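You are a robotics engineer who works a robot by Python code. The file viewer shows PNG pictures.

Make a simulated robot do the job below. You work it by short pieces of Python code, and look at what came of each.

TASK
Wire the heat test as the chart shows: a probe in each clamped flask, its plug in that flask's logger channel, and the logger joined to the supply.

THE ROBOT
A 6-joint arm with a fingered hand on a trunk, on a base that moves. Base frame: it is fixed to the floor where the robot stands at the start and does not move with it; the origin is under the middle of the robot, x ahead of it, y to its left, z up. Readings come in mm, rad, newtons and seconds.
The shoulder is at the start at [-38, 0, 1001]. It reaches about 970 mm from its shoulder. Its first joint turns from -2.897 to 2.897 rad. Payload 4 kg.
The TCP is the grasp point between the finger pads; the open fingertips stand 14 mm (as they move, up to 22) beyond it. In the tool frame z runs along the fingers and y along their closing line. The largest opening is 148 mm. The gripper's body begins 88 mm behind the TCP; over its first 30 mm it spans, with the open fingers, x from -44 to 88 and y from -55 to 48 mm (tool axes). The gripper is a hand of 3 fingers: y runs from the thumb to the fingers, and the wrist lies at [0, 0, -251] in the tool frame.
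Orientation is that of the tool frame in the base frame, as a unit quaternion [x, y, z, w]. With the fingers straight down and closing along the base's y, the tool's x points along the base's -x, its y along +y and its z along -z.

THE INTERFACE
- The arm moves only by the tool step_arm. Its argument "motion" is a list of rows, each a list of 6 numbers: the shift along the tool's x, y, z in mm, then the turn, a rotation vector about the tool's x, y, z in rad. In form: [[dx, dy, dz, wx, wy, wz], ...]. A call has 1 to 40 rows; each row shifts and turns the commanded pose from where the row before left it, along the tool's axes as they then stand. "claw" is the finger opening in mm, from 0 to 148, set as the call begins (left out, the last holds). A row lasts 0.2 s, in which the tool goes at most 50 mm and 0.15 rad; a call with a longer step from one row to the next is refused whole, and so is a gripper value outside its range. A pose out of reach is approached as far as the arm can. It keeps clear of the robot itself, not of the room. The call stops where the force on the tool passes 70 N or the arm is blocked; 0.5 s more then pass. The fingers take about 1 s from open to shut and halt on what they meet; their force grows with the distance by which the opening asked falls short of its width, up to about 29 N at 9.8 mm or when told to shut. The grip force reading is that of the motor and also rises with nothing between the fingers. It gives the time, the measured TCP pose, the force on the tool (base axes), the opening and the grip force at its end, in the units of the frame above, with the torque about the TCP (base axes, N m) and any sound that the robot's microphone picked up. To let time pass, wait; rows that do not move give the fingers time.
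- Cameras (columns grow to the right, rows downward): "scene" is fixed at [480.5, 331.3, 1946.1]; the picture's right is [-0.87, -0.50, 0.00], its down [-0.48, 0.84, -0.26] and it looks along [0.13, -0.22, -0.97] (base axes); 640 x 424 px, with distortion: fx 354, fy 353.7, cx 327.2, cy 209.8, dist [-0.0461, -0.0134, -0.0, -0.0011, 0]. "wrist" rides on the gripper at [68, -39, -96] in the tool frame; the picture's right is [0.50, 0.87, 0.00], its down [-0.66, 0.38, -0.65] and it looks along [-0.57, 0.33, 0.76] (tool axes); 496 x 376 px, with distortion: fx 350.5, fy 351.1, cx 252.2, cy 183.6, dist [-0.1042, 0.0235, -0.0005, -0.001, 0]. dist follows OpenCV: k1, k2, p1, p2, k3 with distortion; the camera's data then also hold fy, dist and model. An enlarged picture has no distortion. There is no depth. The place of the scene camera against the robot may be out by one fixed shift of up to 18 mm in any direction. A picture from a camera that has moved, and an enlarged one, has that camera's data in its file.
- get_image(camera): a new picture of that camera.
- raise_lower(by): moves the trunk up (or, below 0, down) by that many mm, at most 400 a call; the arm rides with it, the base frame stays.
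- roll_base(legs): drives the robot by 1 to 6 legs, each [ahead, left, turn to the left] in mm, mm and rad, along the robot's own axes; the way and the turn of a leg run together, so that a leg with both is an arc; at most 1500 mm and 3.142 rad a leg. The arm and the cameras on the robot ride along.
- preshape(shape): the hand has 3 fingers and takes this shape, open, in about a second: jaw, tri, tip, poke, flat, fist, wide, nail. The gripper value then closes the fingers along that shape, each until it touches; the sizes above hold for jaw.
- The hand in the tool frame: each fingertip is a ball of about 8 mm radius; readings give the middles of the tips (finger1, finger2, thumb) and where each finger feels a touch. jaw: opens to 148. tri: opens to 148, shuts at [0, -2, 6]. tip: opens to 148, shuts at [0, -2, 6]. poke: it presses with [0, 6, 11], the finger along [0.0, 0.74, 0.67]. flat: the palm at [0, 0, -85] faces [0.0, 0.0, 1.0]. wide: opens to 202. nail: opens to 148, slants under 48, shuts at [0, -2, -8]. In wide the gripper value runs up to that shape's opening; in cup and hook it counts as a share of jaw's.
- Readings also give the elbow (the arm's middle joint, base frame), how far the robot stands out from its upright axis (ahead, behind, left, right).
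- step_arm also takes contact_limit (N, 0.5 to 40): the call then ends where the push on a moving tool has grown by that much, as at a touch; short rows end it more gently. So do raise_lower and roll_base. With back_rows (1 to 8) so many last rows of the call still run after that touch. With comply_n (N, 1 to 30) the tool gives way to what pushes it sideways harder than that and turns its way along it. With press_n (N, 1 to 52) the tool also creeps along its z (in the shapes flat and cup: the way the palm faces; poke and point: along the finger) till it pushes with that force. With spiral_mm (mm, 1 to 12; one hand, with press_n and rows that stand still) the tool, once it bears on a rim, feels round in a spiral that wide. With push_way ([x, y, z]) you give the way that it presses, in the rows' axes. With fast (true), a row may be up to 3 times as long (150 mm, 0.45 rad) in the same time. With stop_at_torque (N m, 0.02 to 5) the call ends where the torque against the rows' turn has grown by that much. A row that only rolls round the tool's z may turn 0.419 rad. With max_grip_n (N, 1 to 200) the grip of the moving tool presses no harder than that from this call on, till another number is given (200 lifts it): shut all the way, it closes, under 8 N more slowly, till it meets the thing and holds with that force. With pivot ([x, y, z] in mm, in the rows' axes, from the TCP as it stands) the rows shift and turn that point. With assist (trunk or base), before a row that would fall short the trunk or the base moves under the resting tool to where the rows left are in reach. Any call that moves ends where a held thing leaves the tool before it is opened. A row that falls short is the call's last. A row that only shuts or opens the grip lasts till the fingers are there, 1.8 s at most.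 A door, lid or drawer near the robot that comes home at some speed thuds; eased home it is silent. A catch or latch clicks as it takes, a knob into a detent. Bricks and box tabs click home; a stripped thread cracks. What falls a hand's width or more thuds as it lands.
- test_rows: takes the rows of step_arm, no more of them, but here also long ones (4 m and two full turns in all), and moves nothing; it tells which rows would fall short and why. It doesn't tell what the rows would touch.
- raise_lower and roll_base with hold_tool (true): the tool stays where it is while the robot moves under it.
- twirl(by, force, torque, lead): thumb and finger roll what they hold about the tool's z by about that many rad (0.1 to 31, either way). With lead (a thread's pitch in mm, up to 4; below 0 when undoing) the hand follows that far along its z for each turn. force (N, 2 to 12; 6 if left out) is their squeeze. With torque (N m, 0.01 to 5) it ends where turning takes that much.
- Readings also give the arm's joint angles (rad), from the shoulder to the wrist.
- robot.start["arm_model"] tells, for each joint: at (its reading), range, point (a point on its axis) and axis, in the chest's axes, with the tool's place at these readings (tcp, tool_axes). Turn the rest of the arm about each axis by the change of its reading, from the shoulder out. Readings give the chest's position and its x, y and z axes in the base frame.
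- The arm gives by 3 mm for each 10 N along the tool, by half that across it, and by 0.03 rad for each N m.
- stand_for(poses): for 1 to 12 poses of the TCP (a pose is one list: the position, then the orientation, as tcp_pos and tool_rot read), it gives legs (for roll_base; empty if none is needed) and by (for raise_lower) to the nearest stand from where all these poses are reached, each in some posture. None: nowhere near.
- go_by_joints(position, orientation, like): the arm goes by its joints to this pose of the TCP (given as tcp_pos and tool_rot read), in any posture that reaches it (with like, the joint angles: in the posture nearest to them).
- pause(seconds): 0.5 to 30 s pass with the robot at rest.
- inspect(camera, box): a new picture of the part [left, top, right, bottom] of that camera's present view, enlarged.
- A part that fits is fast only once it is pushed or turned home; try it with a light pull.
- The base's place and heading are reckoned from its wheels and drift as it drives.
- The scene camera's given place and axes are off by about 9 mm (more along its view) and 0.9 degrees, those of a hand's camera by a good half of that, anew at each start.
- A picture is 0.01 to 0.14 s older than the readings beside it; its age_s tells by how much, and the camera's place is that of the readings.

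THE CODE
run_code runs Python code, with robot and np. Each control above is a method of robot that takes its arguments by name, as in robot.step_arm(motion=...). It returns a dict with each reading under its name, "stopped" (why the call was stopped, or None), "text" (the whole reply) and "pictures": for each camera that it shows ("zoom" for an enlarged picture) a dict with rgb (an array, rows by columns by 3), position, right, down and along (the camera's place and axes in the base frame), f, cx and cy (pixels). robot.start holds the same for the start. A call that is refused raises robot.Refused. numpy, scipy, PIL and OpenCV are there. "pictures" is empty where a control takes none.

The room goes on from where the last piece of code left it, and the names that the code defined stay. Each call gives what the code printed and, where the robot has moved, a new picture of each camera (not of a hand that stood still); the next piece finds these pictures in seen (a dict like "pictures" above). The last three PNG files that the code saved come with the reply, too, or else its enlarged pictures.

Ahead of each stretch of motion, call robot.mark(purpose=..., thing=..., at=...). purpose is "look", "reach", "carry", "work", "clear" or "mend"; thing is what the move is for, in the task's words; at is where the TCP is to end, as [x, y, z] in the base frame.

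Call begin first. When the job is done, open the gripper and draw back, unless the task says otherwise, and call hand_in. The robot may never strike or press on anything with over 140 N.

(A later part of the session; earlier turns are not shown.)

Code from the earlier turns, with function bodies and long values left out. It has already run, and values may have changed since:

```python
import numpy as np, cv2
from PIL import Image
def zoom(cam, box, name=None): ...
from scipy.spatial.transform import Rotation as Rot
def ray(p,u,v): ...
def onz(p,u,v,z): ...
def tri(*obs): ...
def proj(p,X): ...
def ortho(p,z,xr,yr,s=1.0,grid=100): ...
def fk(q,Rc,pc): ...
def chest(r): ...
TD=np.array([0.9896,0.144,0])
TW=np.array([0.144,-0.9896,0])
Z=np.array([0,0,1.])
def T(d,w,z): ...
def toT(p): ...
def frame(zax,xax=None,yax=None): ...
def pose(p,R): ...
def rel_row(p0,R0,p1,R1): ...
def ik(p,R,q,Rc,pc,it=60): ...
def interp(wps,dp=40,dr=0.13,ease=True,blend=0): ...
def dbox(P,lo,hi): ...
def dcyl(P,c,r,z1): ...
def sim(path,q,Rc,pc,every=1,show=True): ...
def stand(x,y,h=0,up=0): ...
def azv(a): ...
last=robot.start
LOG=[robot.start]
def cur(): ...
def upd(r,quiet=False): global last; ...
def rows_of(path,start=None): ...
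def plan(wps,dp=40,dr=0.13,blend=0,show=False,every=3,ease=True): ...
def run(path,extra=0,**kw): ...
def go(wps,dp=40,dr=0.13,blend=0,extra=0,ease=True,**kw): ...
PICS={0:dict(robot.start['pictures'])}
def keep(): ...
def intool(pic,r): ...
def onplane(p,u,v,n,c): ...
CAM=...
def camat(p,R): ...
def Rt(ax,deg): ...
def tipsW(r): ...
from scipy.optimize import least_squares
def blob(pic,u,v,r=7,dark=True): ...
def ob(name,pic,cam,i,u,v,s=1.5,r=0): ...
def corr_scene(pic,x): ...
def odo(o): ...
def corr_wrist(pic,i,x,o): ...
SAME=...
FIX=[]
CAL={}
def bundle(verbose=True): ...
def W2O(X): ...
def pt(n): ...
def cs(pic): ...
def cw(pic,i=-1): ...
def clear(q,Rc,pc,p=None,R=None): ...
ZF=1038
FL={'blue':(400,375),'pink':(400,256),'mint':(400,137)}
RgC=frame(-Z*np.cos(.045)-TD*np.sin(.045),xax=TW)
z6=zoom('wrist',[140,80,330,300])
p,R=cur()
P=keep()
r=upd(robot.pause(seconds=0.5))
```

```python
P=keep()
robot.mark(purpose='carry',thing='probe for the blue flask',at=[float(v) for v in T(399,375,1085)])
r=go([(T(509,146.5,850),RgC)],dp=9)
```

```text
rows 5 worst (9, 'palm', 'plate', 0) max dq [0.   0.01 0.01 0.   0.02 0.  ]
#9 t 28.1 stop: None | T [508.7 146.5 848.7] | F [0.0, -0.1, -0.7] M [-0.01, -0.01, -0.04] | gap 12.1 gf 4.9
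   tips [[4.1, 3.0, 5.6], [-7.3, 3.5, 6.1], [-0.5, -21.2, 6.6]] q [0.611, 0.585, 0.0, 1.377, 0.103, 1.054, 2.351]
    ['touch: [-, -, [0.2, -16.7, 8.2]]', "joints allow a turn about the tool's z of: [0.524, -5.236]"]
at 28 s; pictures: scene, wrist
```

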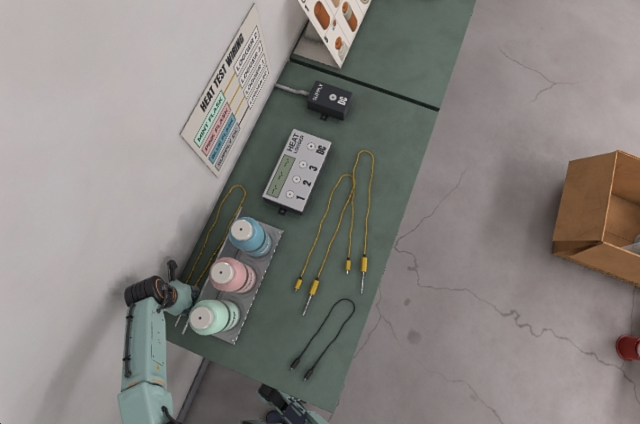

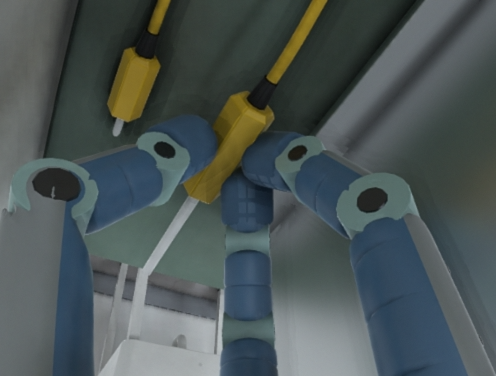

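```python
P=keep();W9=P['wrist']
z9=zoom('wrist',[130,70,330,290])
Image.fromarray(cv2.resize(z9['rgb'],None,fx=2,fy=2,interpolation=cv2.INTER_CUBIC)).save('a.png')
z9s=zoom('scene',[150,270,225,345]);Image.fromarray(z9s['rgb']).save('b.png')
r=upd(robot.get_image(camera='wrist'))
print(r['text'])
```

```text
1.67 times; it has an f, cx and cy of its own (375, 496, 3) 585.6 286.1 193.6
5.45 times; it has an f, cx and cy of its own (422, 640, 3) 1928.2 1091.4 -330.0
#9 t None stop: None | T [508.7 146.5 848.7] | F None M None | gap None gf None
   tips None q None
    ['taken']
taken
at 28 s; pictures: a.png, b.png
```

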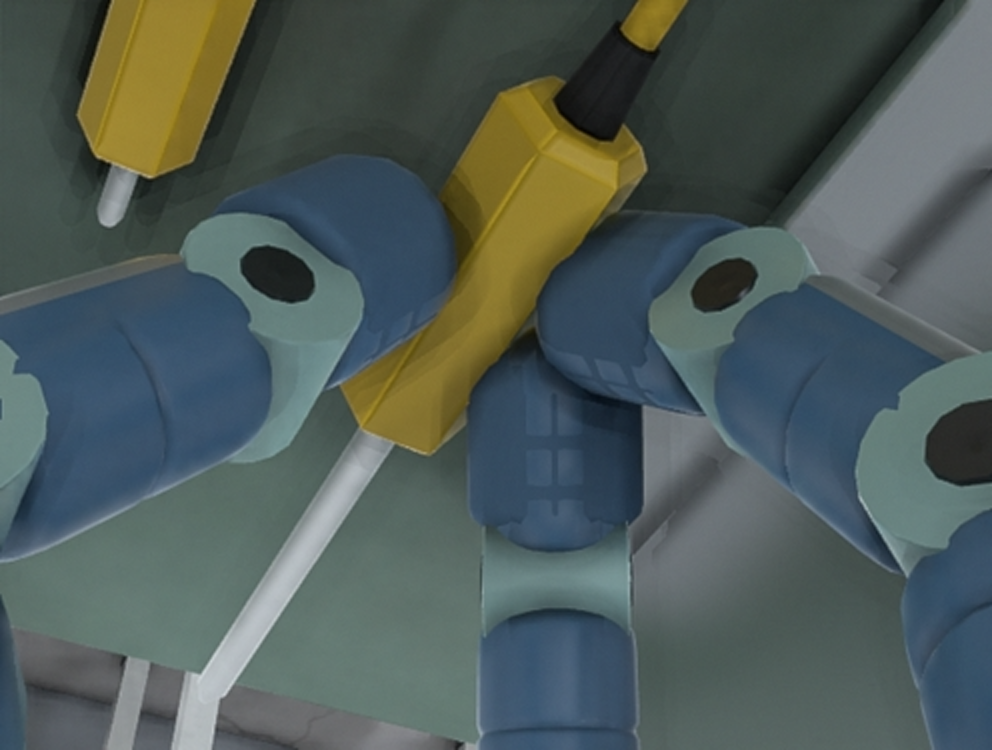

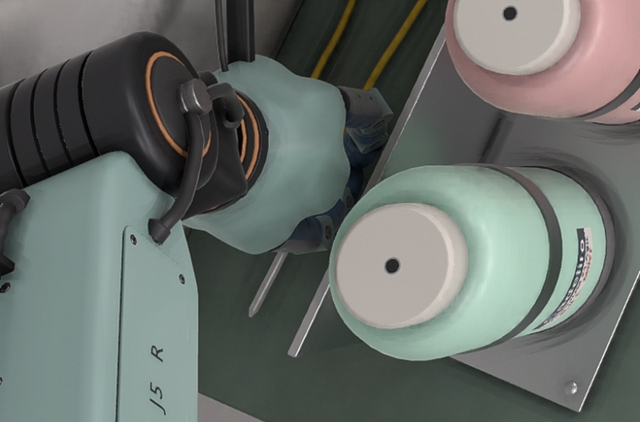

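```python
def fit_axis(obs,prior_p,prior_a,sp=4,sa=0.15,lines=()):
    """obs: (pic in tool frame, s along the axis from the body's front face, u, v, sigma px)"""
    def res(x):
        a=x[3:]/np.linalg.norm(x[3:]);r=[]
        for pic,s,u,v,sg in obs: r+=list((proj(pic,x[:3]+a*s)[0]-[u,v])/sg)
        return np.r_[r,(x[:3]-prior_p)/sp,(a-prior_a)/sa,(np.linalg.norm(x[3:])-1)*10]
    s=least_squares(res,np.r_[prior_p,prior_a]);a=s.x[3:]/np.linalg.norm(s.x[3:])
    print('front',s.x[:3],'axis',a.round(3).tolist(),'res',s.fun[:2*len(obs)].round(1),'sd',np.sqrt(np.diag(np.linalg.inv(s.jac.T@s.jac)))[:3])
    return s.x[:3],a
wt=intool(cw(z9),last);st_=intool(cs(z9s),last)
pf,pa=fit_axis([(wt,70,210/2,702/2,1.5),(wt,0,401/2,407/2,3),(wt,-45,589/2,117/2,3),(wt,-57,641/2,33/2,2),(st_,70,251,317,3)],np.array([-21.5,-8.5,6]),np.array([-1.,0,0]),sp=2)
print('tip',pf+70*pa)
def align(Rtool,a_tool,a_world):
    v=Rtool@a_tool;ax=np.cross(v,a_world);s=np.linalg.norm(ax)
    return Rot.from_rotvec(ax/s*np.arctan2(s,v@a_world)).as_matrix()@Rtool if s>1e-9 else Rtool
Rh=align(frame(azv(30),xax=Z),pa,-Z)
hov=pt('blue')+Z*25-Rh@(pf+70*pa)
path=plan([(T(511,148,990),RgC),(T(500,215,1125),frame(-Z+0.45*azv(50),xax=azv(62))),(hov+Z*15,Rh),(hov,Rh)],dp=35,dr=0.11,blend=1.5,show=True,every=2)
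print(robot.test_rows(motion=rows_of(path))['text'])
```

```text
front [-22.89  -9.67   8.38] axis [-1.0, -0.004, 0.02] res [ 0.1 -0.3 -1.1  1.5 -1.3  1.6  1.4 -1.7  0.4  1.2] sd [0.76 0.42 1.26]
tip [-92.87  -9.98   9.8 ]
0 [509. 147. 866.] [0.61 0.57 1.36 0.1  1.09 2.35] (14, 'palm', 'plate')  
2 [510. 147. 933.] [0.62 0.5  1.27 0.09 1.24 2.36] (17, 'cam', 'wall')  
4 [510. 155. 993.] [0.64 0.45 1.19 0.08 1.33 2.31] (16, 'cam', 'wall')  
6 [ 507.  173. 1041.] [0.67 0.37 1.19 0.07 1.28 2.16] (19, 'cam', 'wall')  
8 [ 503.  196. 1086.] [0.72 0.3  1.21 0.09 1.19 1.96] (26, 'cam', 'wall')  
10 [ 495.  219. 1120.] [0.79 0.23 1.28 0.17 1.04 1.74] (44, 'cam', 'wall')  
12 [ 478.  246. 1133.] [0.88 0.15 1.44 0.34 0.8  1.47] (77, 'cam', 'wall')  
14 [ 459.  274. 1141.] [0.98 0.11 1.59 0.71 0.6  1.02] (75, 'knuckle', 'pink')  
16 [ 440.  302. 1149.] [1.09 0.12 1.69 1.27 0.56 0.37] (76, 'knuckle', 'pink')  
18 [ 420.  330. 1156.] [ 1.18  0.18  1.74  1.73  0.71 -0.16] (79, 'knuckle', 'blue')  
20 [ 401.  358. 1163.] [ 1.26  0.29  1.73  1.97  0.93 -0.47] (77, 'knuckle', 'blue')  
22 [ 387.  378. 1162.] [ 1.3   0.39  1.69  2.08  1.11 -0.62] (74, 'knuckle', 'blue')  
23 [ 387.  378. 1154.] [ 1.3   0.4   1.7   2.09  1.11 -0.64] (67, 'knuckle', 'blue')  
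rows 24 worst (14, 'palm', 'plate', 0) max dq [0.05 0.06 0.09 0.29 0.13 0.33]
every row is in reach
fingertips at the last pose, as now bent (base frame): [[753.0, 275.0, 1159.0], [753.0, 275.0, 1147.0], [762.0, 297.0, 1154.0]]
at 28 s; pictures: scene, wrist
```

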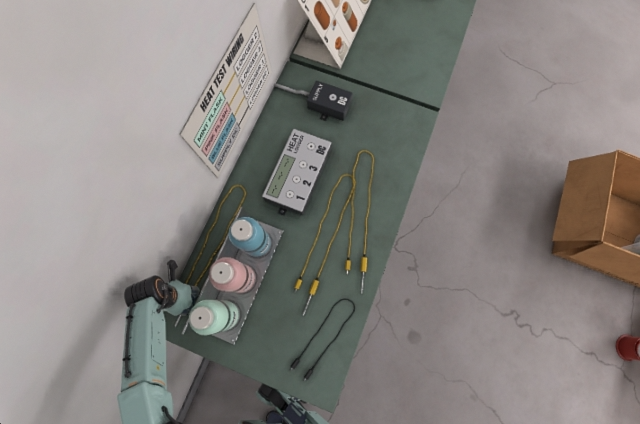

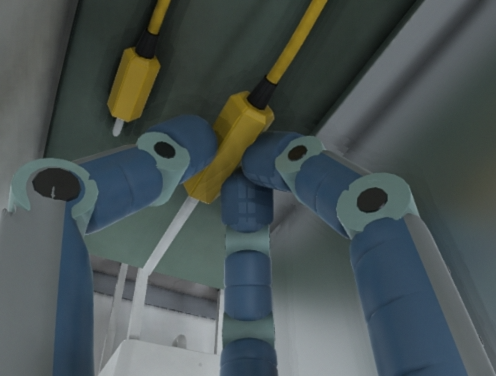

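```python
print(min(dcyl(np.array([toT(p+R@(pf+70*pa))]),c,46,ZF)[0] for p,R in path for c in FL.values()))
r=run(path)
```

```text
22.99424472820897
#10 t 33.3 stop: None | T [ 388.4  378.  1154.8] | F [-0.1, 0.7, -0.3] M [0.01, 0.03, 0.0] | gap 11.7 gf 5.5
   tips [[4.1, 3.0, 5.6], [-7.3, 3.5, 6.1], [-0.5, -21.2, 6.6]] q [1.299, 0.398, 0.0, 1.698, 2.087, 1.11, -0.639]
    ['touch: [-, -, [0.2, -15.8, 8.6]]', "joints allow a turn about the tool's z of: [3.665, -2.269]"]
at 33 s; pictures: scene, wrist
```

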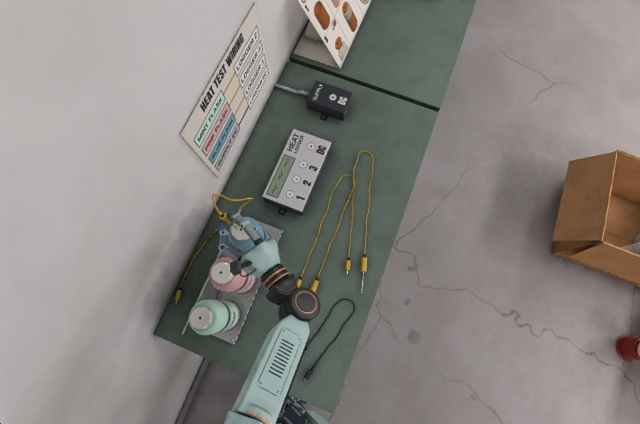

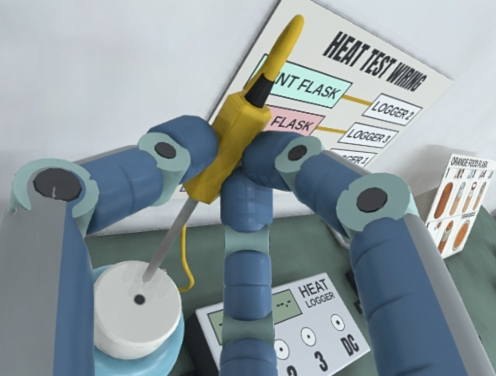

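```python
P=keep();W10=P['wrist']
z10=zoom('wrist',[90,230,210,340])
z10b=zoom('wrist',[180,260,400,376])
z10s=zoom('scene',[195,180,290,275])
Image.fromarray(cv2.resize(z10['rgb'],None,fx=2,fy=2,interpolation=cv2.INTER_CUBIC)).save('a.png')
Image.fromarray(z10b['rgb']).save('b.png');Image.fromarray(z10s['rgb']).save('c.png')
p,R=cur()
print('hole',proj(cw(z10),pt('blue'))*2,'tip',proj(cw(z10),p+R@(pf+70*pa))*2, 'scene tip',proj(cs(z10s),p+R@(pf+70*pa)),proj(cs(z10s),pt('blue')))
print(proj(cw(z10b),[pt(n) for n in('ch2','ch3','DC')]))
```

```text
3.22 times; it has an f, cx and cy of its own (375, 496, 3) 1128.3 588.2 -149.7
2.15 times; it has an f, cx and cy of its own (375, 496, 3) 754.2 160.6 -76.0
4.41 times; it has an f, cx and cy of its own (422, 640, 3) 1562.5 695.9 132.2
hole [[381.22 442.22]] tip [[473.51 287.18]] scene tip [[301.47 207.8 ]] [[313.66 217.89]]
[[222.66 288.06]
 [284.19 259.75]
 [350.25 229.39]]
at 33 s; pictures: a.png, b.png, c.png
```

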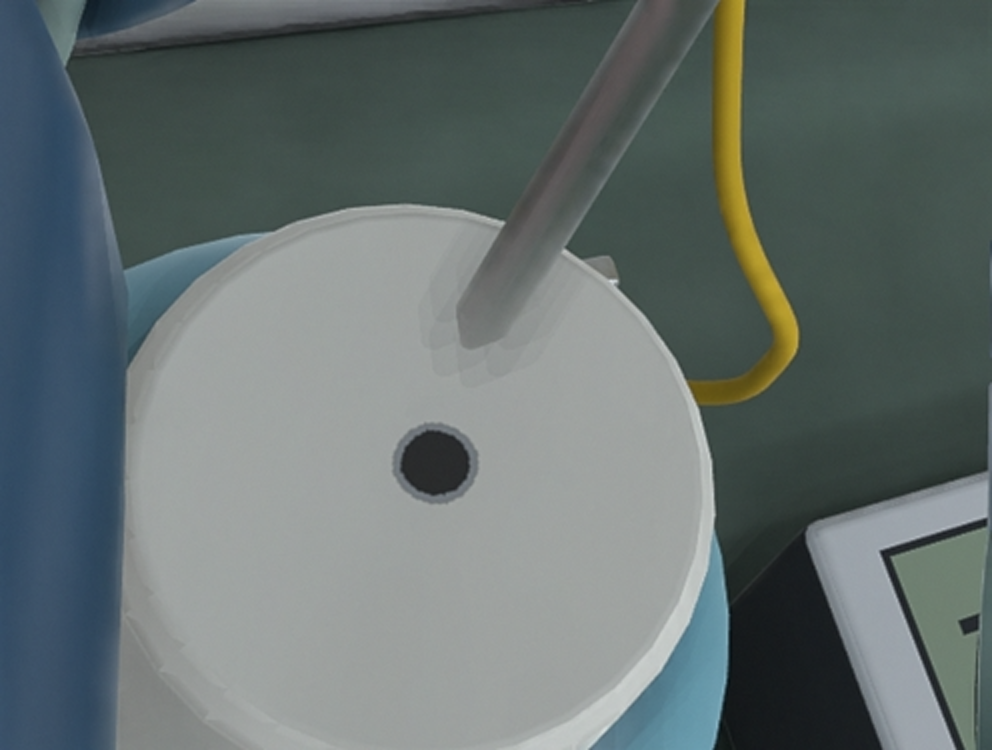

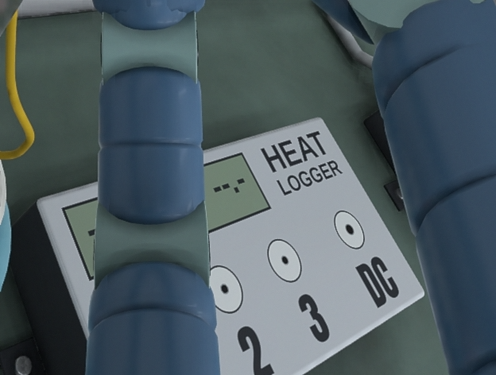

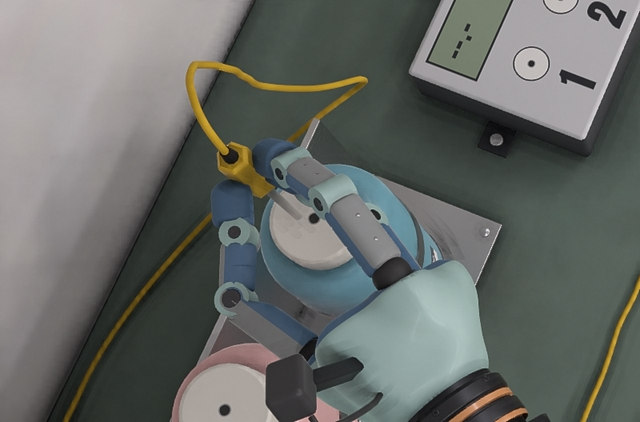

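```python
for i,Pp in PICS.items():
    if 'wrist' in Pp:
        w=intool(Pp['wrist'],LOG[i]);M=np.stack([w['right'],w['down'],w['along']],1);M0=np.stack([CAM['right'],CAM['down'],CAM['along']],1)
        print(i,w['position'],np.degrees(Rot.from_matrix(M@M0.T).as_rotvec()),Pp['wrist']['age_s'])
print(z10['position'],W10['position'],z10['along'].tolist(),W10['along'].tolist(),last['tool_rot'])
SAME[1]=['pink','mint']
ob('blue',z10,'w',10,435.5/2-.25,463/2-.25,1)
for k,u,v in [('ch2',225,289),('ch3',284,260),('DC',349,229)]: ob(k,z10b,'w',10,u,v,0.7,5)
FIX[:]=[('probeC front',2,808.5,1.0)]
bundle()
```

```text
0 [ 67.89 -40.4  -94.56] [-0.   -0.11 -0.  ] 0.036
1 [ 69.51 -38.55 -96.26] [ 0.11 -0.09 -0.05] 0.026
2 [ 68.15 -38.46 -95.81] [ 0.05 -0.13  0.02] 0.017
3 [ 68.18 -38.35 -93.85] [-0.08 -0.01  0.08] 0.023
4 [ 68.75 -39.98 -96.24] [ 0.09  0.01 -0.06] 0.028
6 [ 68.59 -39.   -96.33] [ 0.09  0.01 -0.1 ] 0.021
7 [ 68.62 -38.92 -96.34] [0.04 0.01 0.05] 0.015
8 [ 69.8  -38.04 -96.29] [0.02 0.05 0.12] 0.023
9 [ 69.23 -39.03 -97.26] [-0.09  0.1  -0.06] 0.017
10 [ 67.24 -37.41 -96.51] [ 0.04 -0.14 -0.  ] 0.046
[ 674.7  351.4 1223.9] [ 674.7  351.4 1223.9] [0.5672, -0.5826, -0.5821] [0.5672, -0.5826, -0.5821] [0.703, -0.132, 0.686, 0.135]
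rms 0.4577091228418778 scene [ -4.99  -3.69 -16.68] [-0.11 -0.41  0.49] wrist [ 1.19 -0.5   1.58] [-0.5   0.07  0.45] +- [0.85 0.77 1.14] odo [[ 8.57 -7.46  0.92]]
DC            [355.5 734.5 853.6] [2.  1.8 1.8]
blue          [ 395.   375.4 1041.6] [2.7 2.4 4.4]
ch1           [356.2 555.6 853.7] [1.9 2.2 1.9]
ch2           [356.  610.3 853.7] [1.9 2.  1.8]
ch3           [355.8 664.9 853.7] [1.9 1.9 1.8]
mint          [ 399.5  137.3 1034. ] [2.1 3.1 1.2]
pink          [ 398.5  256.3 1034. ] [1.9 2.8 1.2]
plateL        [452.6  69.3 948.1] [2.3 3.4 1.8]
plateR        [450.5 445.3 948.1] [2.3 2.7 1.8]
plugA back    [109.2 431.1 806.3] [1.5 2.1 1.7]
plugA tip     [ 97.3 389.2 805.6] [1.6 2.3 2.6]
plugB back    [229.2 320.6 806.3] [1.8 2.6 1.7]
plugB tip     [228.6 277.8 805.8] [1.8 2.8 2.7]
plugC back    [558.6 153.8 806.3] [2.2 3.6 1.7]
plugC front   [558.5 124.4 806.2] [2.2 3.7 1.7]
plugC tip     [558.3 111.  806.9] [2.3 3.7 2.7]
probeA back   [ 65.  458.6 808.5] [1.4 2.  1.1]
probeA front  [ 52.4 413.8 808.5] [1.5 2.1 1.1]
probeA tip    [ 34.4 348.6 807.3] [1.5 2.3 2.6]
probeB back   [179.1 336.9 808.4] [1.7 2.5 1.1]
probeB front  [178.8 291.2 808.5] [1.7 2.5 1.1]
probeB tip    [179.1 223.2 807.2] [1.8 2.9 2.7]
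probeC back   [509.2 169.2 808.5] [2.  3.4 1.1]
probeC front  [509.2 125.1 808.5] [2.2 3.5 0.9]
probeC tip    [507.7  54.8 806.1] [2.3 3.6 2. ]
rackLB        [473.8  67.  800.8] [2.5 3.7 1.9]
rackLF        [342.2  69.  800.7] [2.3 3.6 2. ]
rackRF        [340.  445.7 800.8] [2.  2.6 1.9]
screwLF       [349.2  79.4 805.8] [2.3 3.6 2.4]
screwRF       [347.6 436.5 806. ] [2.1 2.6 2.4]
supply        [353.1 932.9 855.6] [2.8 2.1 2.9]
at 33 s; pictures: none, as the robot has not moved
```

```python
CAM['position']=np.array([68.6,-38.8,-95.9])
def toolcam(pic):
    """wrist picture with the fixed, corrected camera in the tool frame"""
    Rr=Rot.from_rotvec(CAL['xw'][3:]).as_matrix();q=dict(pic);q['position']=CAM['position']+CAL['xw'][:3]
    for k in('right','down','along'): q[k]=Rr@CAM[k]
    return q
def best_pose(i=-1,pic=None):
    """tool pose as the mean of the reading and of the camera's own pose"""
    r=LOG[i];p=np.array(r['tcp_pos']);R=Rot.from_quat(r['tool_rot']).as_matrix()
    if pic is None: return p,R
    M=np.stack([pic['right'],pic['down'],pic['along']],1);M0=np.stack([CAM['right'],CAM['down'],CAM['along']],1)
    Rm=Rot.from_matrix([R,M@M0.T]).mean().as_matrix()
    return (p+np.array(pic['position'])-Rm@CAM['position'])/2,Rm
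def place(c,p,R):
    q=dict(c);q['position']=p+R@c['position']
    for k in('right','down','along'): q[k]=R@c[k]
    return q
def big(pic,name,k=2,marks=()):
    im=cv2.resize(pic['rgb'],None,fx=k,fy=k,interpolation=cv2.INTER_CUBIC)
    for u,v in marks: cv2.circle(im,(int(round((u+.5)*k-.5)),int(round((v+.5)*k-.5))),3,(255,0,0),-1)
    Image.fromarray(im).save(name)
def sub(pic,k=2):
    q=dict(pic);q['f']=pic['f']*k;q['cx']=(pic['cx']+.5)*k-.5;q['cy']=(pic['cy']+.5)*k-.5
    if 'fy' in pic: q['fy']=pic['fy']*k
    return q
z10t=zoom('scene',[222,212,262,248]);big(z10t,'a.png')
z10u=zoom('wrist',[120,40,330,310]);big(z10u,'b.png')
```

```text
11.67 times; it has an f, cx and cy of its own (422, 640, 3) 4130.3 1316.9 -25.4
1.35 times; it has an f, cx and cy of its own (375, 496, 3) 473.6 286.1 199.6
at 33 s; pictures: a.png, b.png
```

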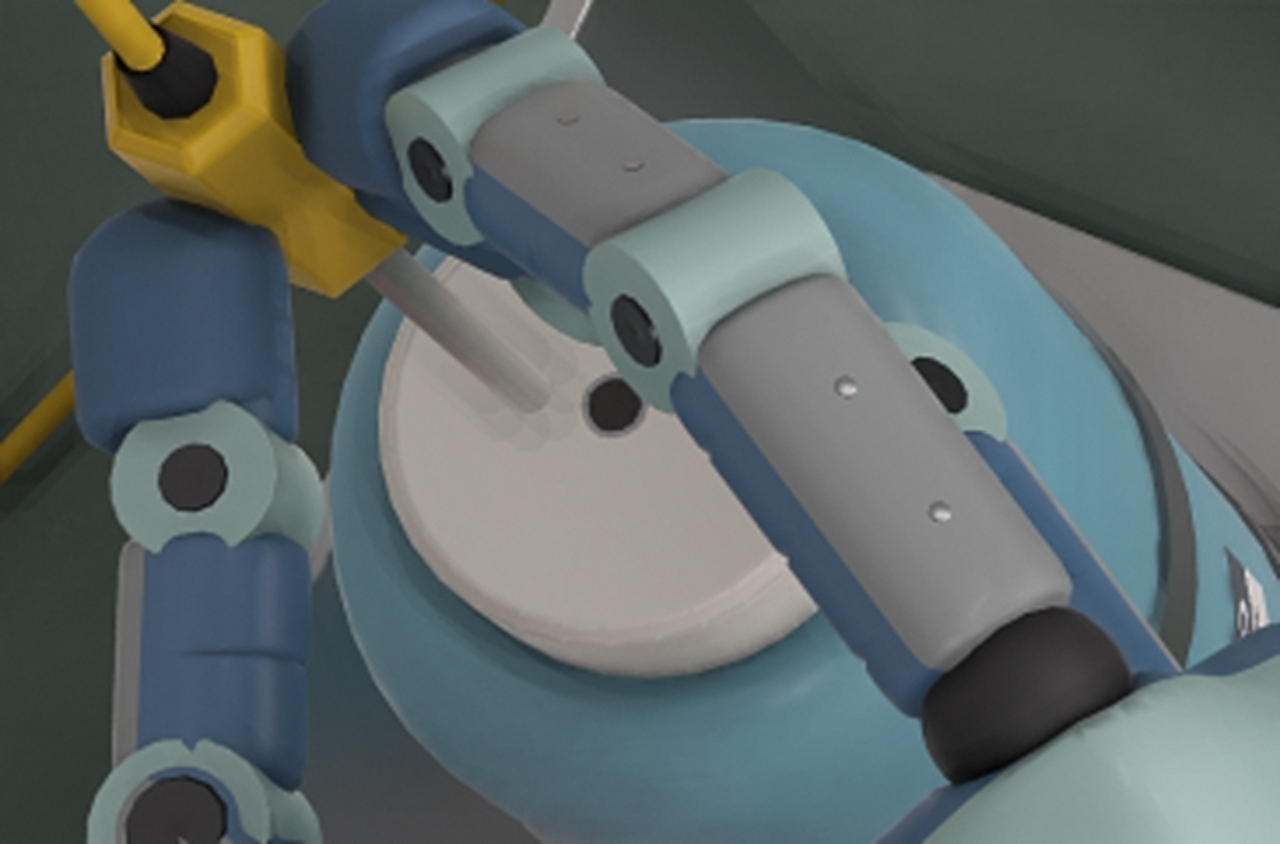

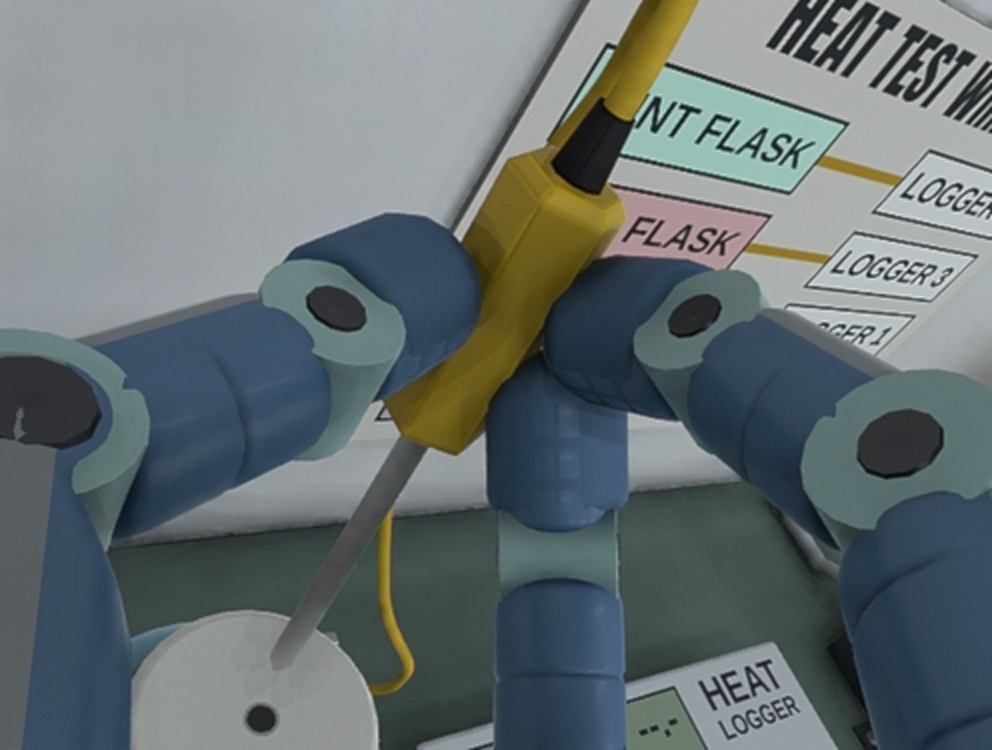

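```python
def joint_fit(wobs,sobs,hw,hs,prior_p,prior_a,hole0,pic,sp=1.5,sa=0.08,sh=(4,4,4)):
    """wobs/sobs: (picture, s along axis from front face, u, v, sigma); hw/hs: (picture,u,v) of the hole"""
    p,R=best_pose(-1,pic)
    def res(x):
        a=x[3:6]/np.linalg.norm(x[3:6]);H=x[6:9];b=x[9:12];r=[]
        for z,s,u,v,sg in wobs: r+=list((proj(toolcam(z),x[:3]+a*s)[0]-[u,v])/sg)
        for z,s,u,v,sg in sobs: r+=list((proj(cs(z),p+R@(x[:3]+a*s)+b)[0]-[u,v])/sg)
        if hw: r+=list((proj(toolcam(hw[0]),R.T@(H-p))[0]-hw[1:3])/(hw[0]['f']*0.001))
        if hs: r+=list((proj(cs(hs[0]),H+b)[0]-hs[1:3])/(hs[0]['f']*0.00025))
        return np.r_[r,(x[:3]-prior_p)/sp,(a-prior_a)/sa,(np.linalg.norm(x[3:6])-1)*10,(H-hole0)/sh,b/2.0]
    s=least_squares(res,np.r_[prior_p,prior_a,hole0,0,0,0]);x=s.x;a=x[3:6]/np.linalg.norm(x[3:6])
    sd=np.sqrt(np.diag(np.linalg.inv(s.jac.T@s.jac)));n=2*(len(wobs)+len(sobs)+bool(hw)+bool(hs))
    print('front',x[:3],'+-',sd[:3],'axis',a.round(3).tolist(),'world axis(T)',np.array([R@a@TD,R@a@TW,R@a@Z]).round(3).tolist())
    print('hole',toT(x[6:9]),'+-',sd[6:9],'bias',x[9:],'res',s.fun[:n].round(1))
    return x[:3],a,x[6:9],p,R
zu=sub(z10u);zt=sub(z10t);zv=sub(z10)
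pf,pa,H,p,R=joint_fit([(zv,70,473,337,6),(zu,0,436,405,5),(zu,-45,579,173,4),(zu,-57,620,106,4)],
   [(zt,70,538,399,5),(zt,-45,172,82,5),(zt,-57,139,49,5)],(zv,435.5,463),(zt,614,405),pf,pa,pt('blue'),W10)
tip=p+R@(pf+70*pa);print('tip',toT(tip),'offset hole-tip',toT(H)-toT(tip))
```

```text
front [-24.06 -10.27  11.97] +- [0.48 0.29 0.57] axis [-0.999, -0.002, -0.043] world axis(T) [-0.062, -0.028, -0.998]
hole [ 397.57  377.73 1036.61] +- [0.78 0.61 1.75] bias [-0.83  2.05  0.01] res [-0.3  0.2 -1.6  2.7 -0.8  0.9  1.4 -2.9 -0.1 -0.8  1.5  0.5 -0.5 -0.4  0.3  0.2 -0.4  0.2]
tip [ 398.37  373.42 1059.81] offset hole-tip [ -0.8    4.31 -23.21]
at 33 s; pictures: none, as the robot has not moved
```

```python
Rh=align(R,pa,-Z)
def tcp_for(tipW,Rr,s): return tipW-Rr@(pf+s*pa)
pr,Rr_=cur();dp_=pr-p
r=go([(tcp_for(H+Z*5,Rh,70)+dp_,Rh)],dp=8,dr=0.03)
za_=robot.inspect(camera='wrist',box=[100,240,200,330])['pictures']['zoom'];big(za_,'a.png')
zb_=robot.inspect(camera='scene',box=[222,212,262,248])['pictures']['zoom'];big(zb_,'b.png')
```

```text
rows 4 worst (51, 'knuckle', 'blue', 3) max dq [0.   0.02 0.01 0.03 0.03 0.03]
#11 t 34.4 stop: None | T [ 380.9  380.5 1136.2] | F [0.4, -0.1, -0.8] M [0.01, 0.02, -0.03] | gap 11.7 gf 5.1
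   tips [[4.1, 3.0, 5.6], [-7.3, 3.5, 6.1], [-0.5, -21.2, 6.6]] q [1.297, 0.447, 0.0, 1.735, 2.176, 1.194, -0.733]
    ['touch: [-, -, [-0.8, -15.6, 9.0]]', "joints allow a turn about the tool's z of: [3.665, -2.269]"]
at 34 s; pictures: scene, wrist, a.png, b.png
```

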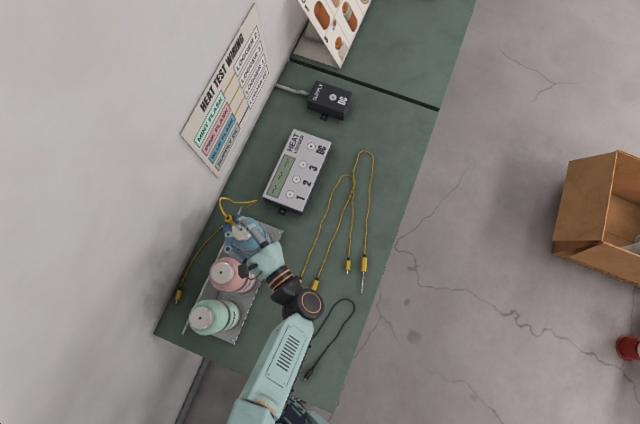

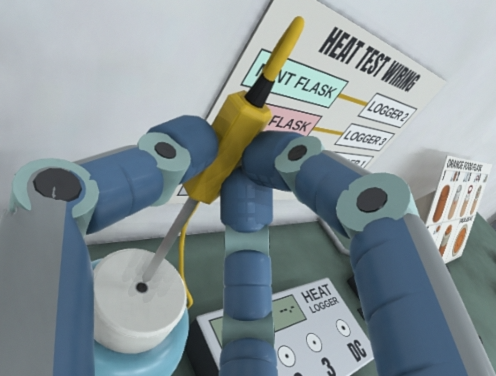

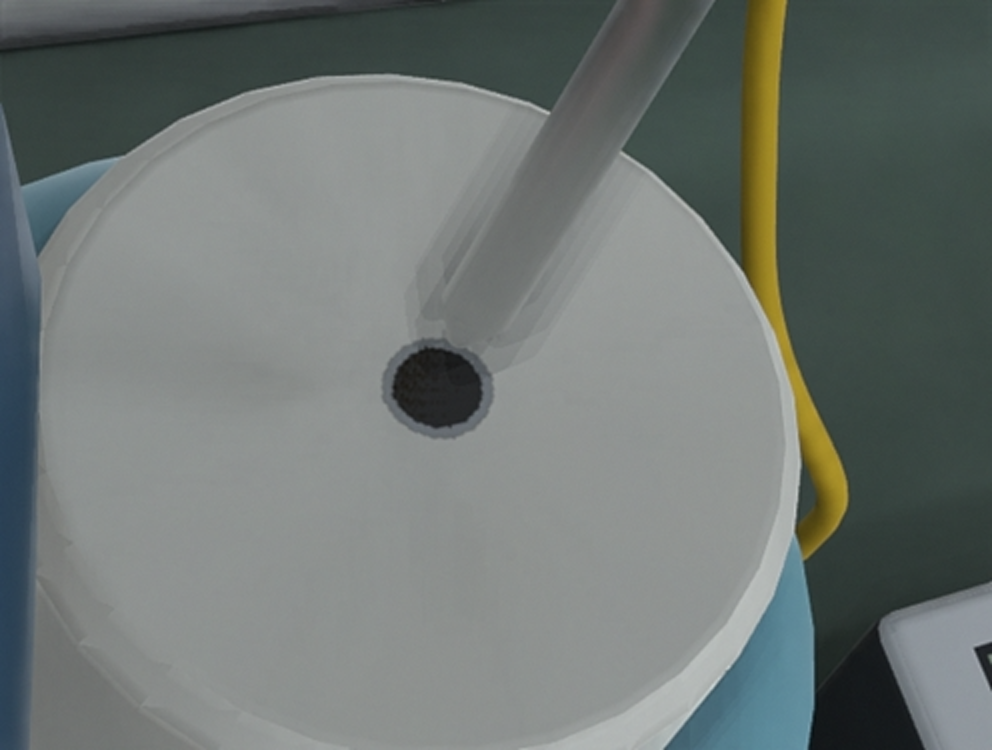

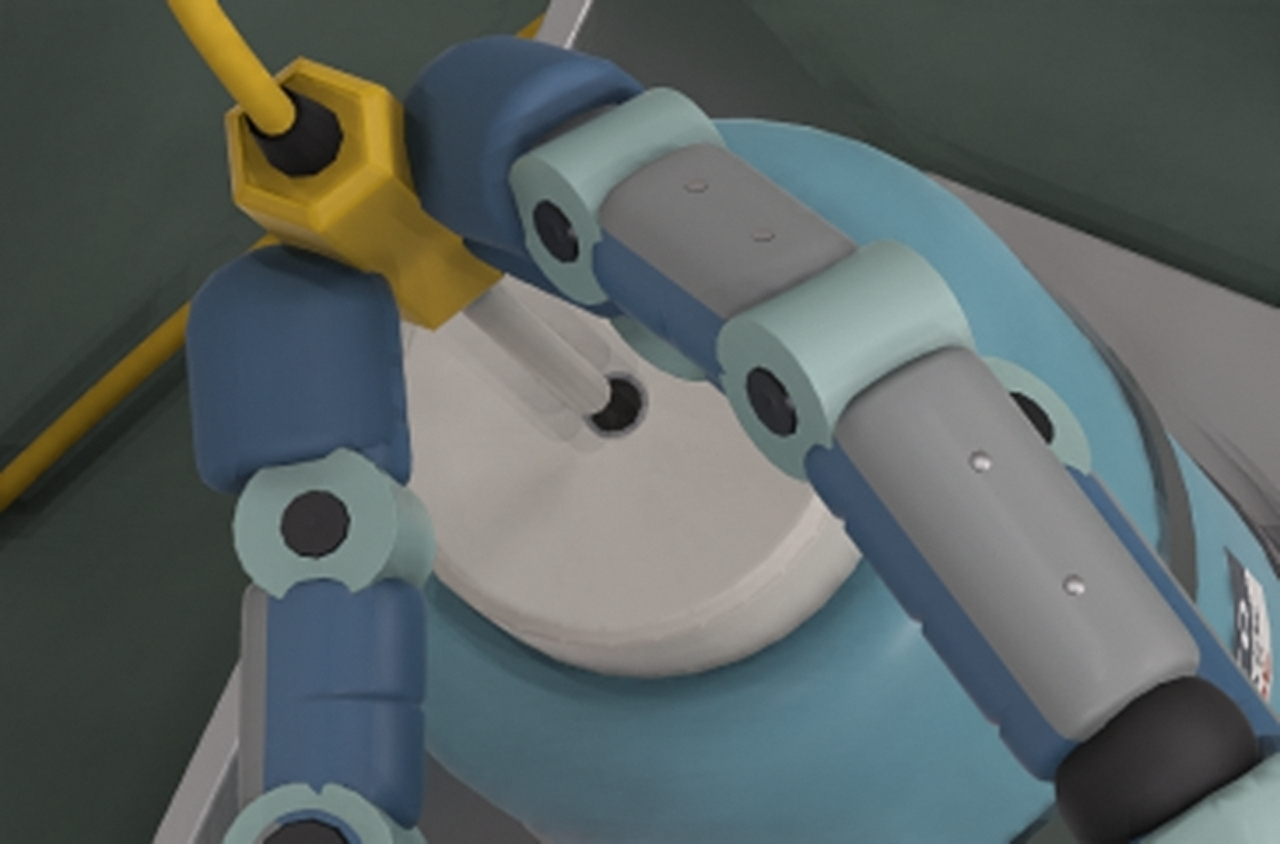

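```python
keep()
robot.mark(purpose='work',thing='probe into the blue flask',at=[float(v) for v in cur()[0]-Z*55])
p,R=cur()
r=go([(p-Z*55,R)],dp=4,ease=False,contact_limit=4)
def look(wbox=None,sbox=None,k=2):
    out=[]
    for cam,b,n in(('wrist',wbox,'a.png'),('scene',sbox,'b.png')):
        if b is not None:
            z=robot.inspect(camera=cam,box=[int(v) for v in b])['pictures']['zoom'];big(z,n,k);out.append(sub(z,k))
    return out
lw,ls=look([100,90,320,330],[212,202,272,258])
```

```text
rows 14 worst (7, 'knuckle', 'blue', 13) max dq [0.   0.01 0.   0.   0.   0.01]
#12 t 37.3 stop: stopped in row 12: the force on the tool changed by as much as was asked; the commanded pose now lies on the row's line, as far along as the tool got | T [ 381.4  380.9 1096.9] | F [-0.5, -0.2, -3.2] M [-0.02, 0.08, 0.02] | gap 11.8 gf 5.2
   tips [[4.1, 3.0, 5.6], [-7.3, 3.5, 6.1], [-0.5, -19.7, 5.0]] q [1.285, 0.504, 0.0, 1.766, 2.213, 1.237, -0.815]
    ['touch: [-, -, [-0.8, -16.3, 7.8]]', "joints allow a turn about the tool's z of: [3.84, -2.094]", "stopped in row 12: the force on the tool changed by as much as was asked; the commanded pose now lies on the row's line, as far along as the tool got"]
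at 37 s; pictures: scene, wrist, a.png, b.png
```

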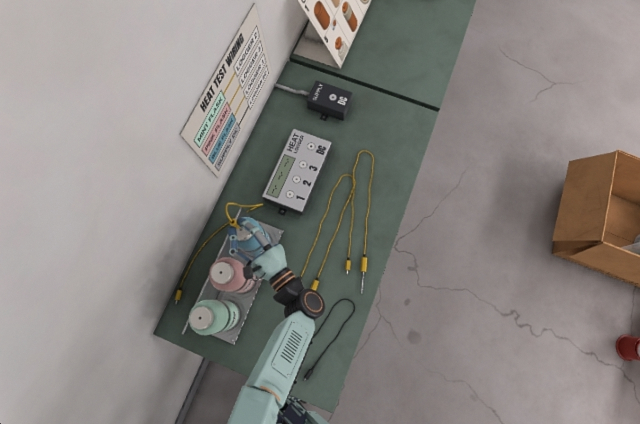

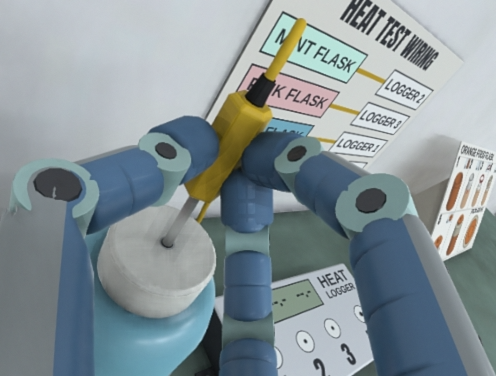

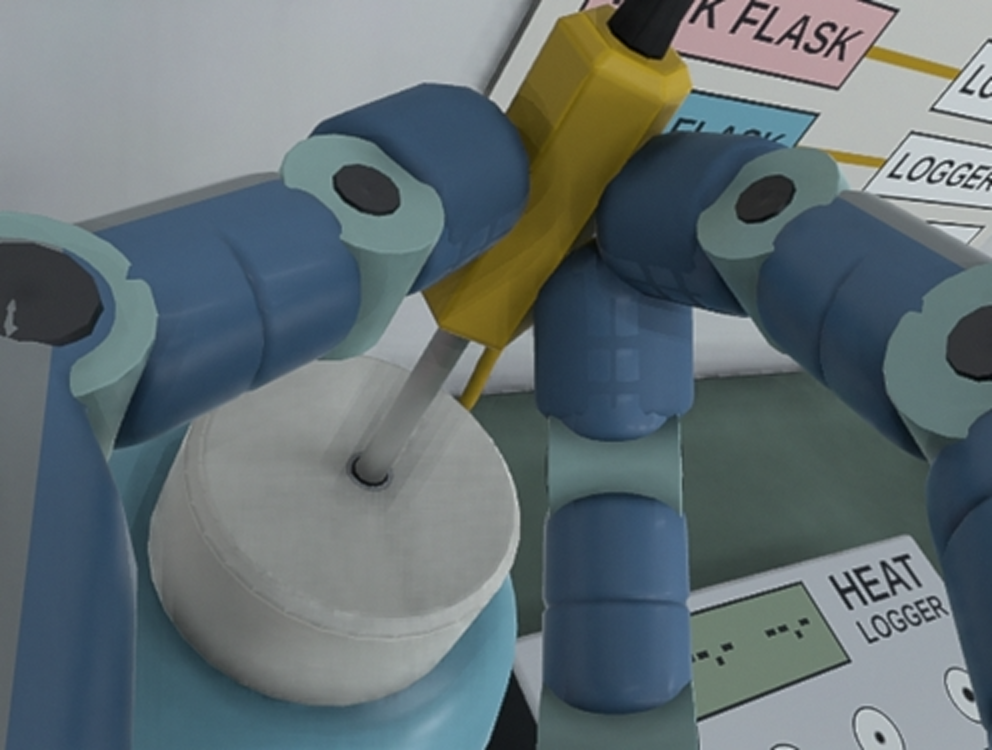

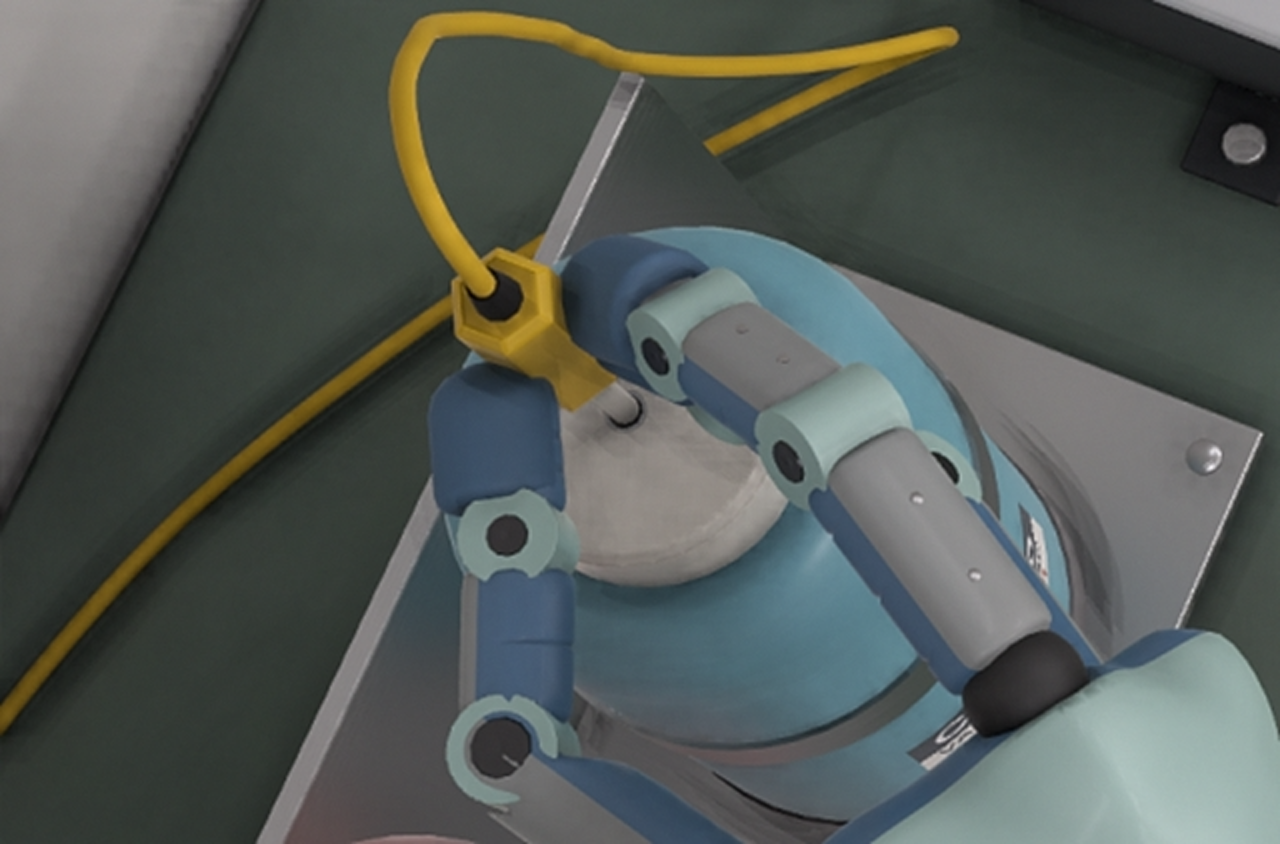

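```python
keep()
p,R=cur()
r=go([(p-Z*18,R)],dp=2,ease=False,contact_limit=12)
print(r['text'][-300:])
lw,ls=look([100,90,320,330],[212,202,272,258])
```

```text
rows 9 worst (6, 'knuckle', 'blue', 7) max dq [0. 0. 0. 0. 0. 0.]
#13 t 39.6 stop: None | T [ 381.3  379.1 1082. ] | F [-0.8, 0.4, 4.1] M [0.02, -0.06, 0.02] | gap 11.7 gf 4.6
   tips [[5.7, 3.9, 7.5], [-6.4, 4.3, 5.7], [-0.5, -19.7, 5.0]] q [1.278, 0.532, 0.0, 1.775, 2.231, 1.258, -0.85]
    ['touch: [-, -, [0.3, -15.0, 8.2]]', "joints allow a turn about the tool's z of: [3.84, -2.094]"]
urn about the tool's z of: [3.84, -2.094]
trunk travel left (down, up): [-150.0, 167.0]
robot x, y, heading: [383.6, 849.3, 0.009]
stands out: [381.0, 316.0, 332.0, 598.0]
chest position: [314.8, 852.3, 1006.8]
chest axes: [[0.9806, 0.0049, -0.1958], [-0.005, 1.0, -0.0003], [0.1958, 0.0013, 0.9807]]
at 40 s; pictures: scene, wrist, a.png, b.png
```

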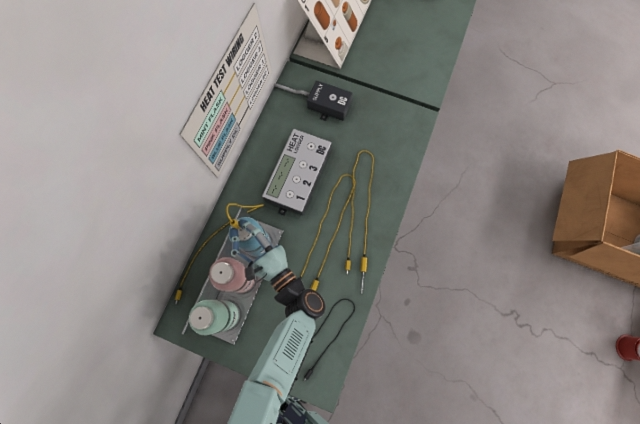

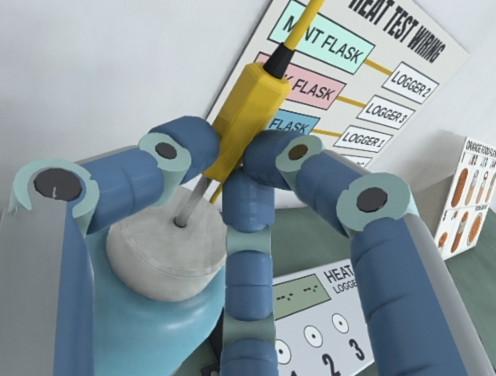

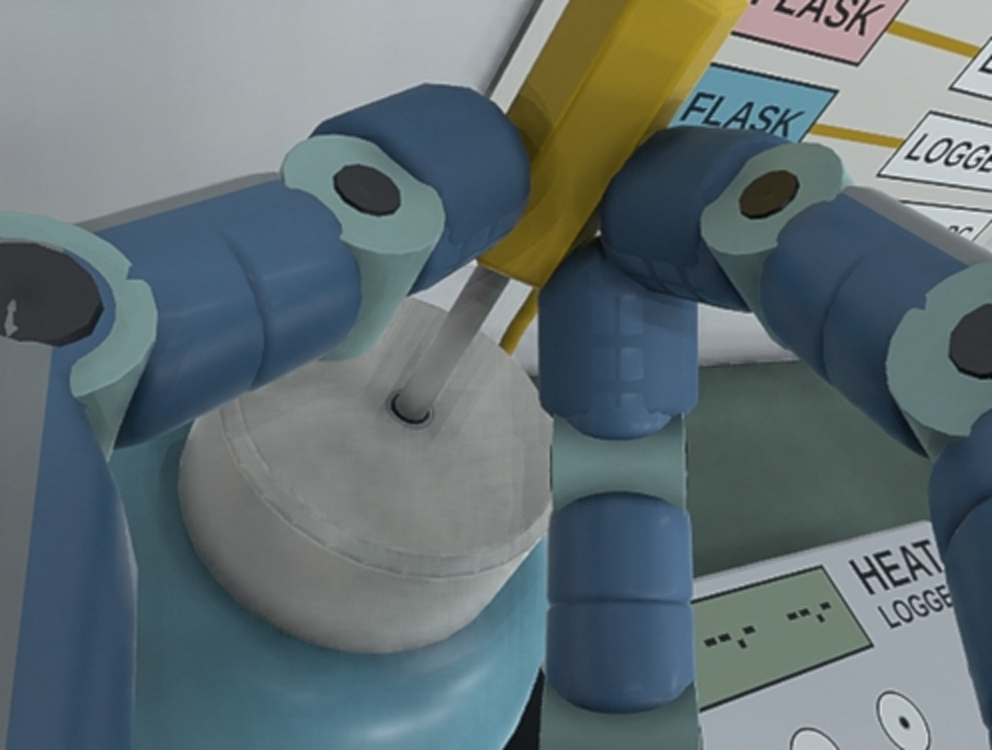

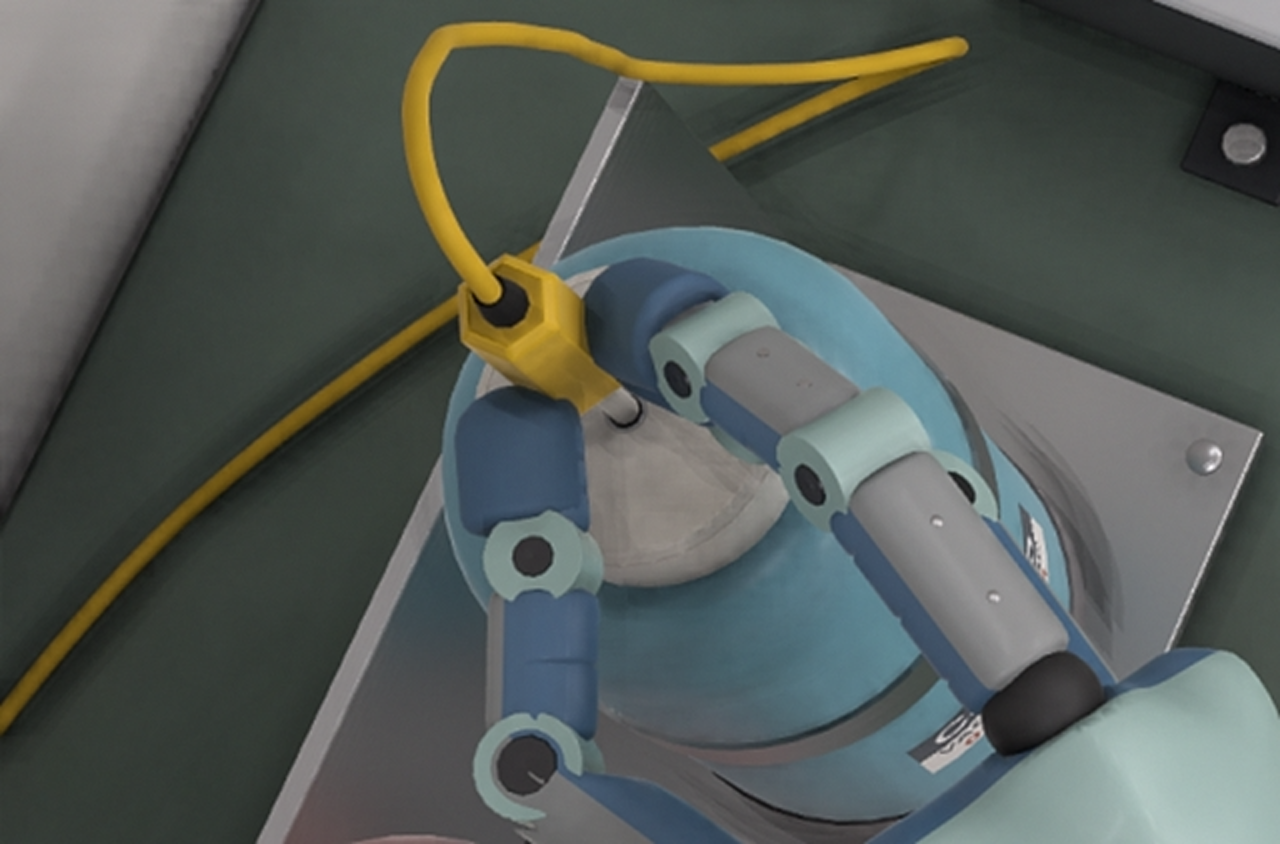

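```python
keep();ls0=ls
r=upd(robot.step_arm(motion=[[0]*6]*4,claw=0,max_grip_n=200))
lw,ls=look([100,40,330,330],[212,202,272,258])
```

```text
#14 t 40.5 stop: None | T [ 381.2  379.  1081.9] | F [-1.3, 0.4, 3.6] M [0.01, -0.05, 0.01] | gap 11.7 gf 5.4
   tips [[5.7, 3.9, 7.5], [-6.4, 4.3, 5.7], [-0.5, -19.7, 5.0]] q [1.278, 0.532, 0.0, 1.777, 2.231, 1.258, -0.85]
    ['mean force: [-1.04, 0.08, 4.08]', 'touch: [-, -, [0.1, -14.6, 7.6]]', "joints allow a turn about the tool's z of: [3.84, -2.094]"]
at 41 s; pictures: scene, wrist, a.png, b.png
```

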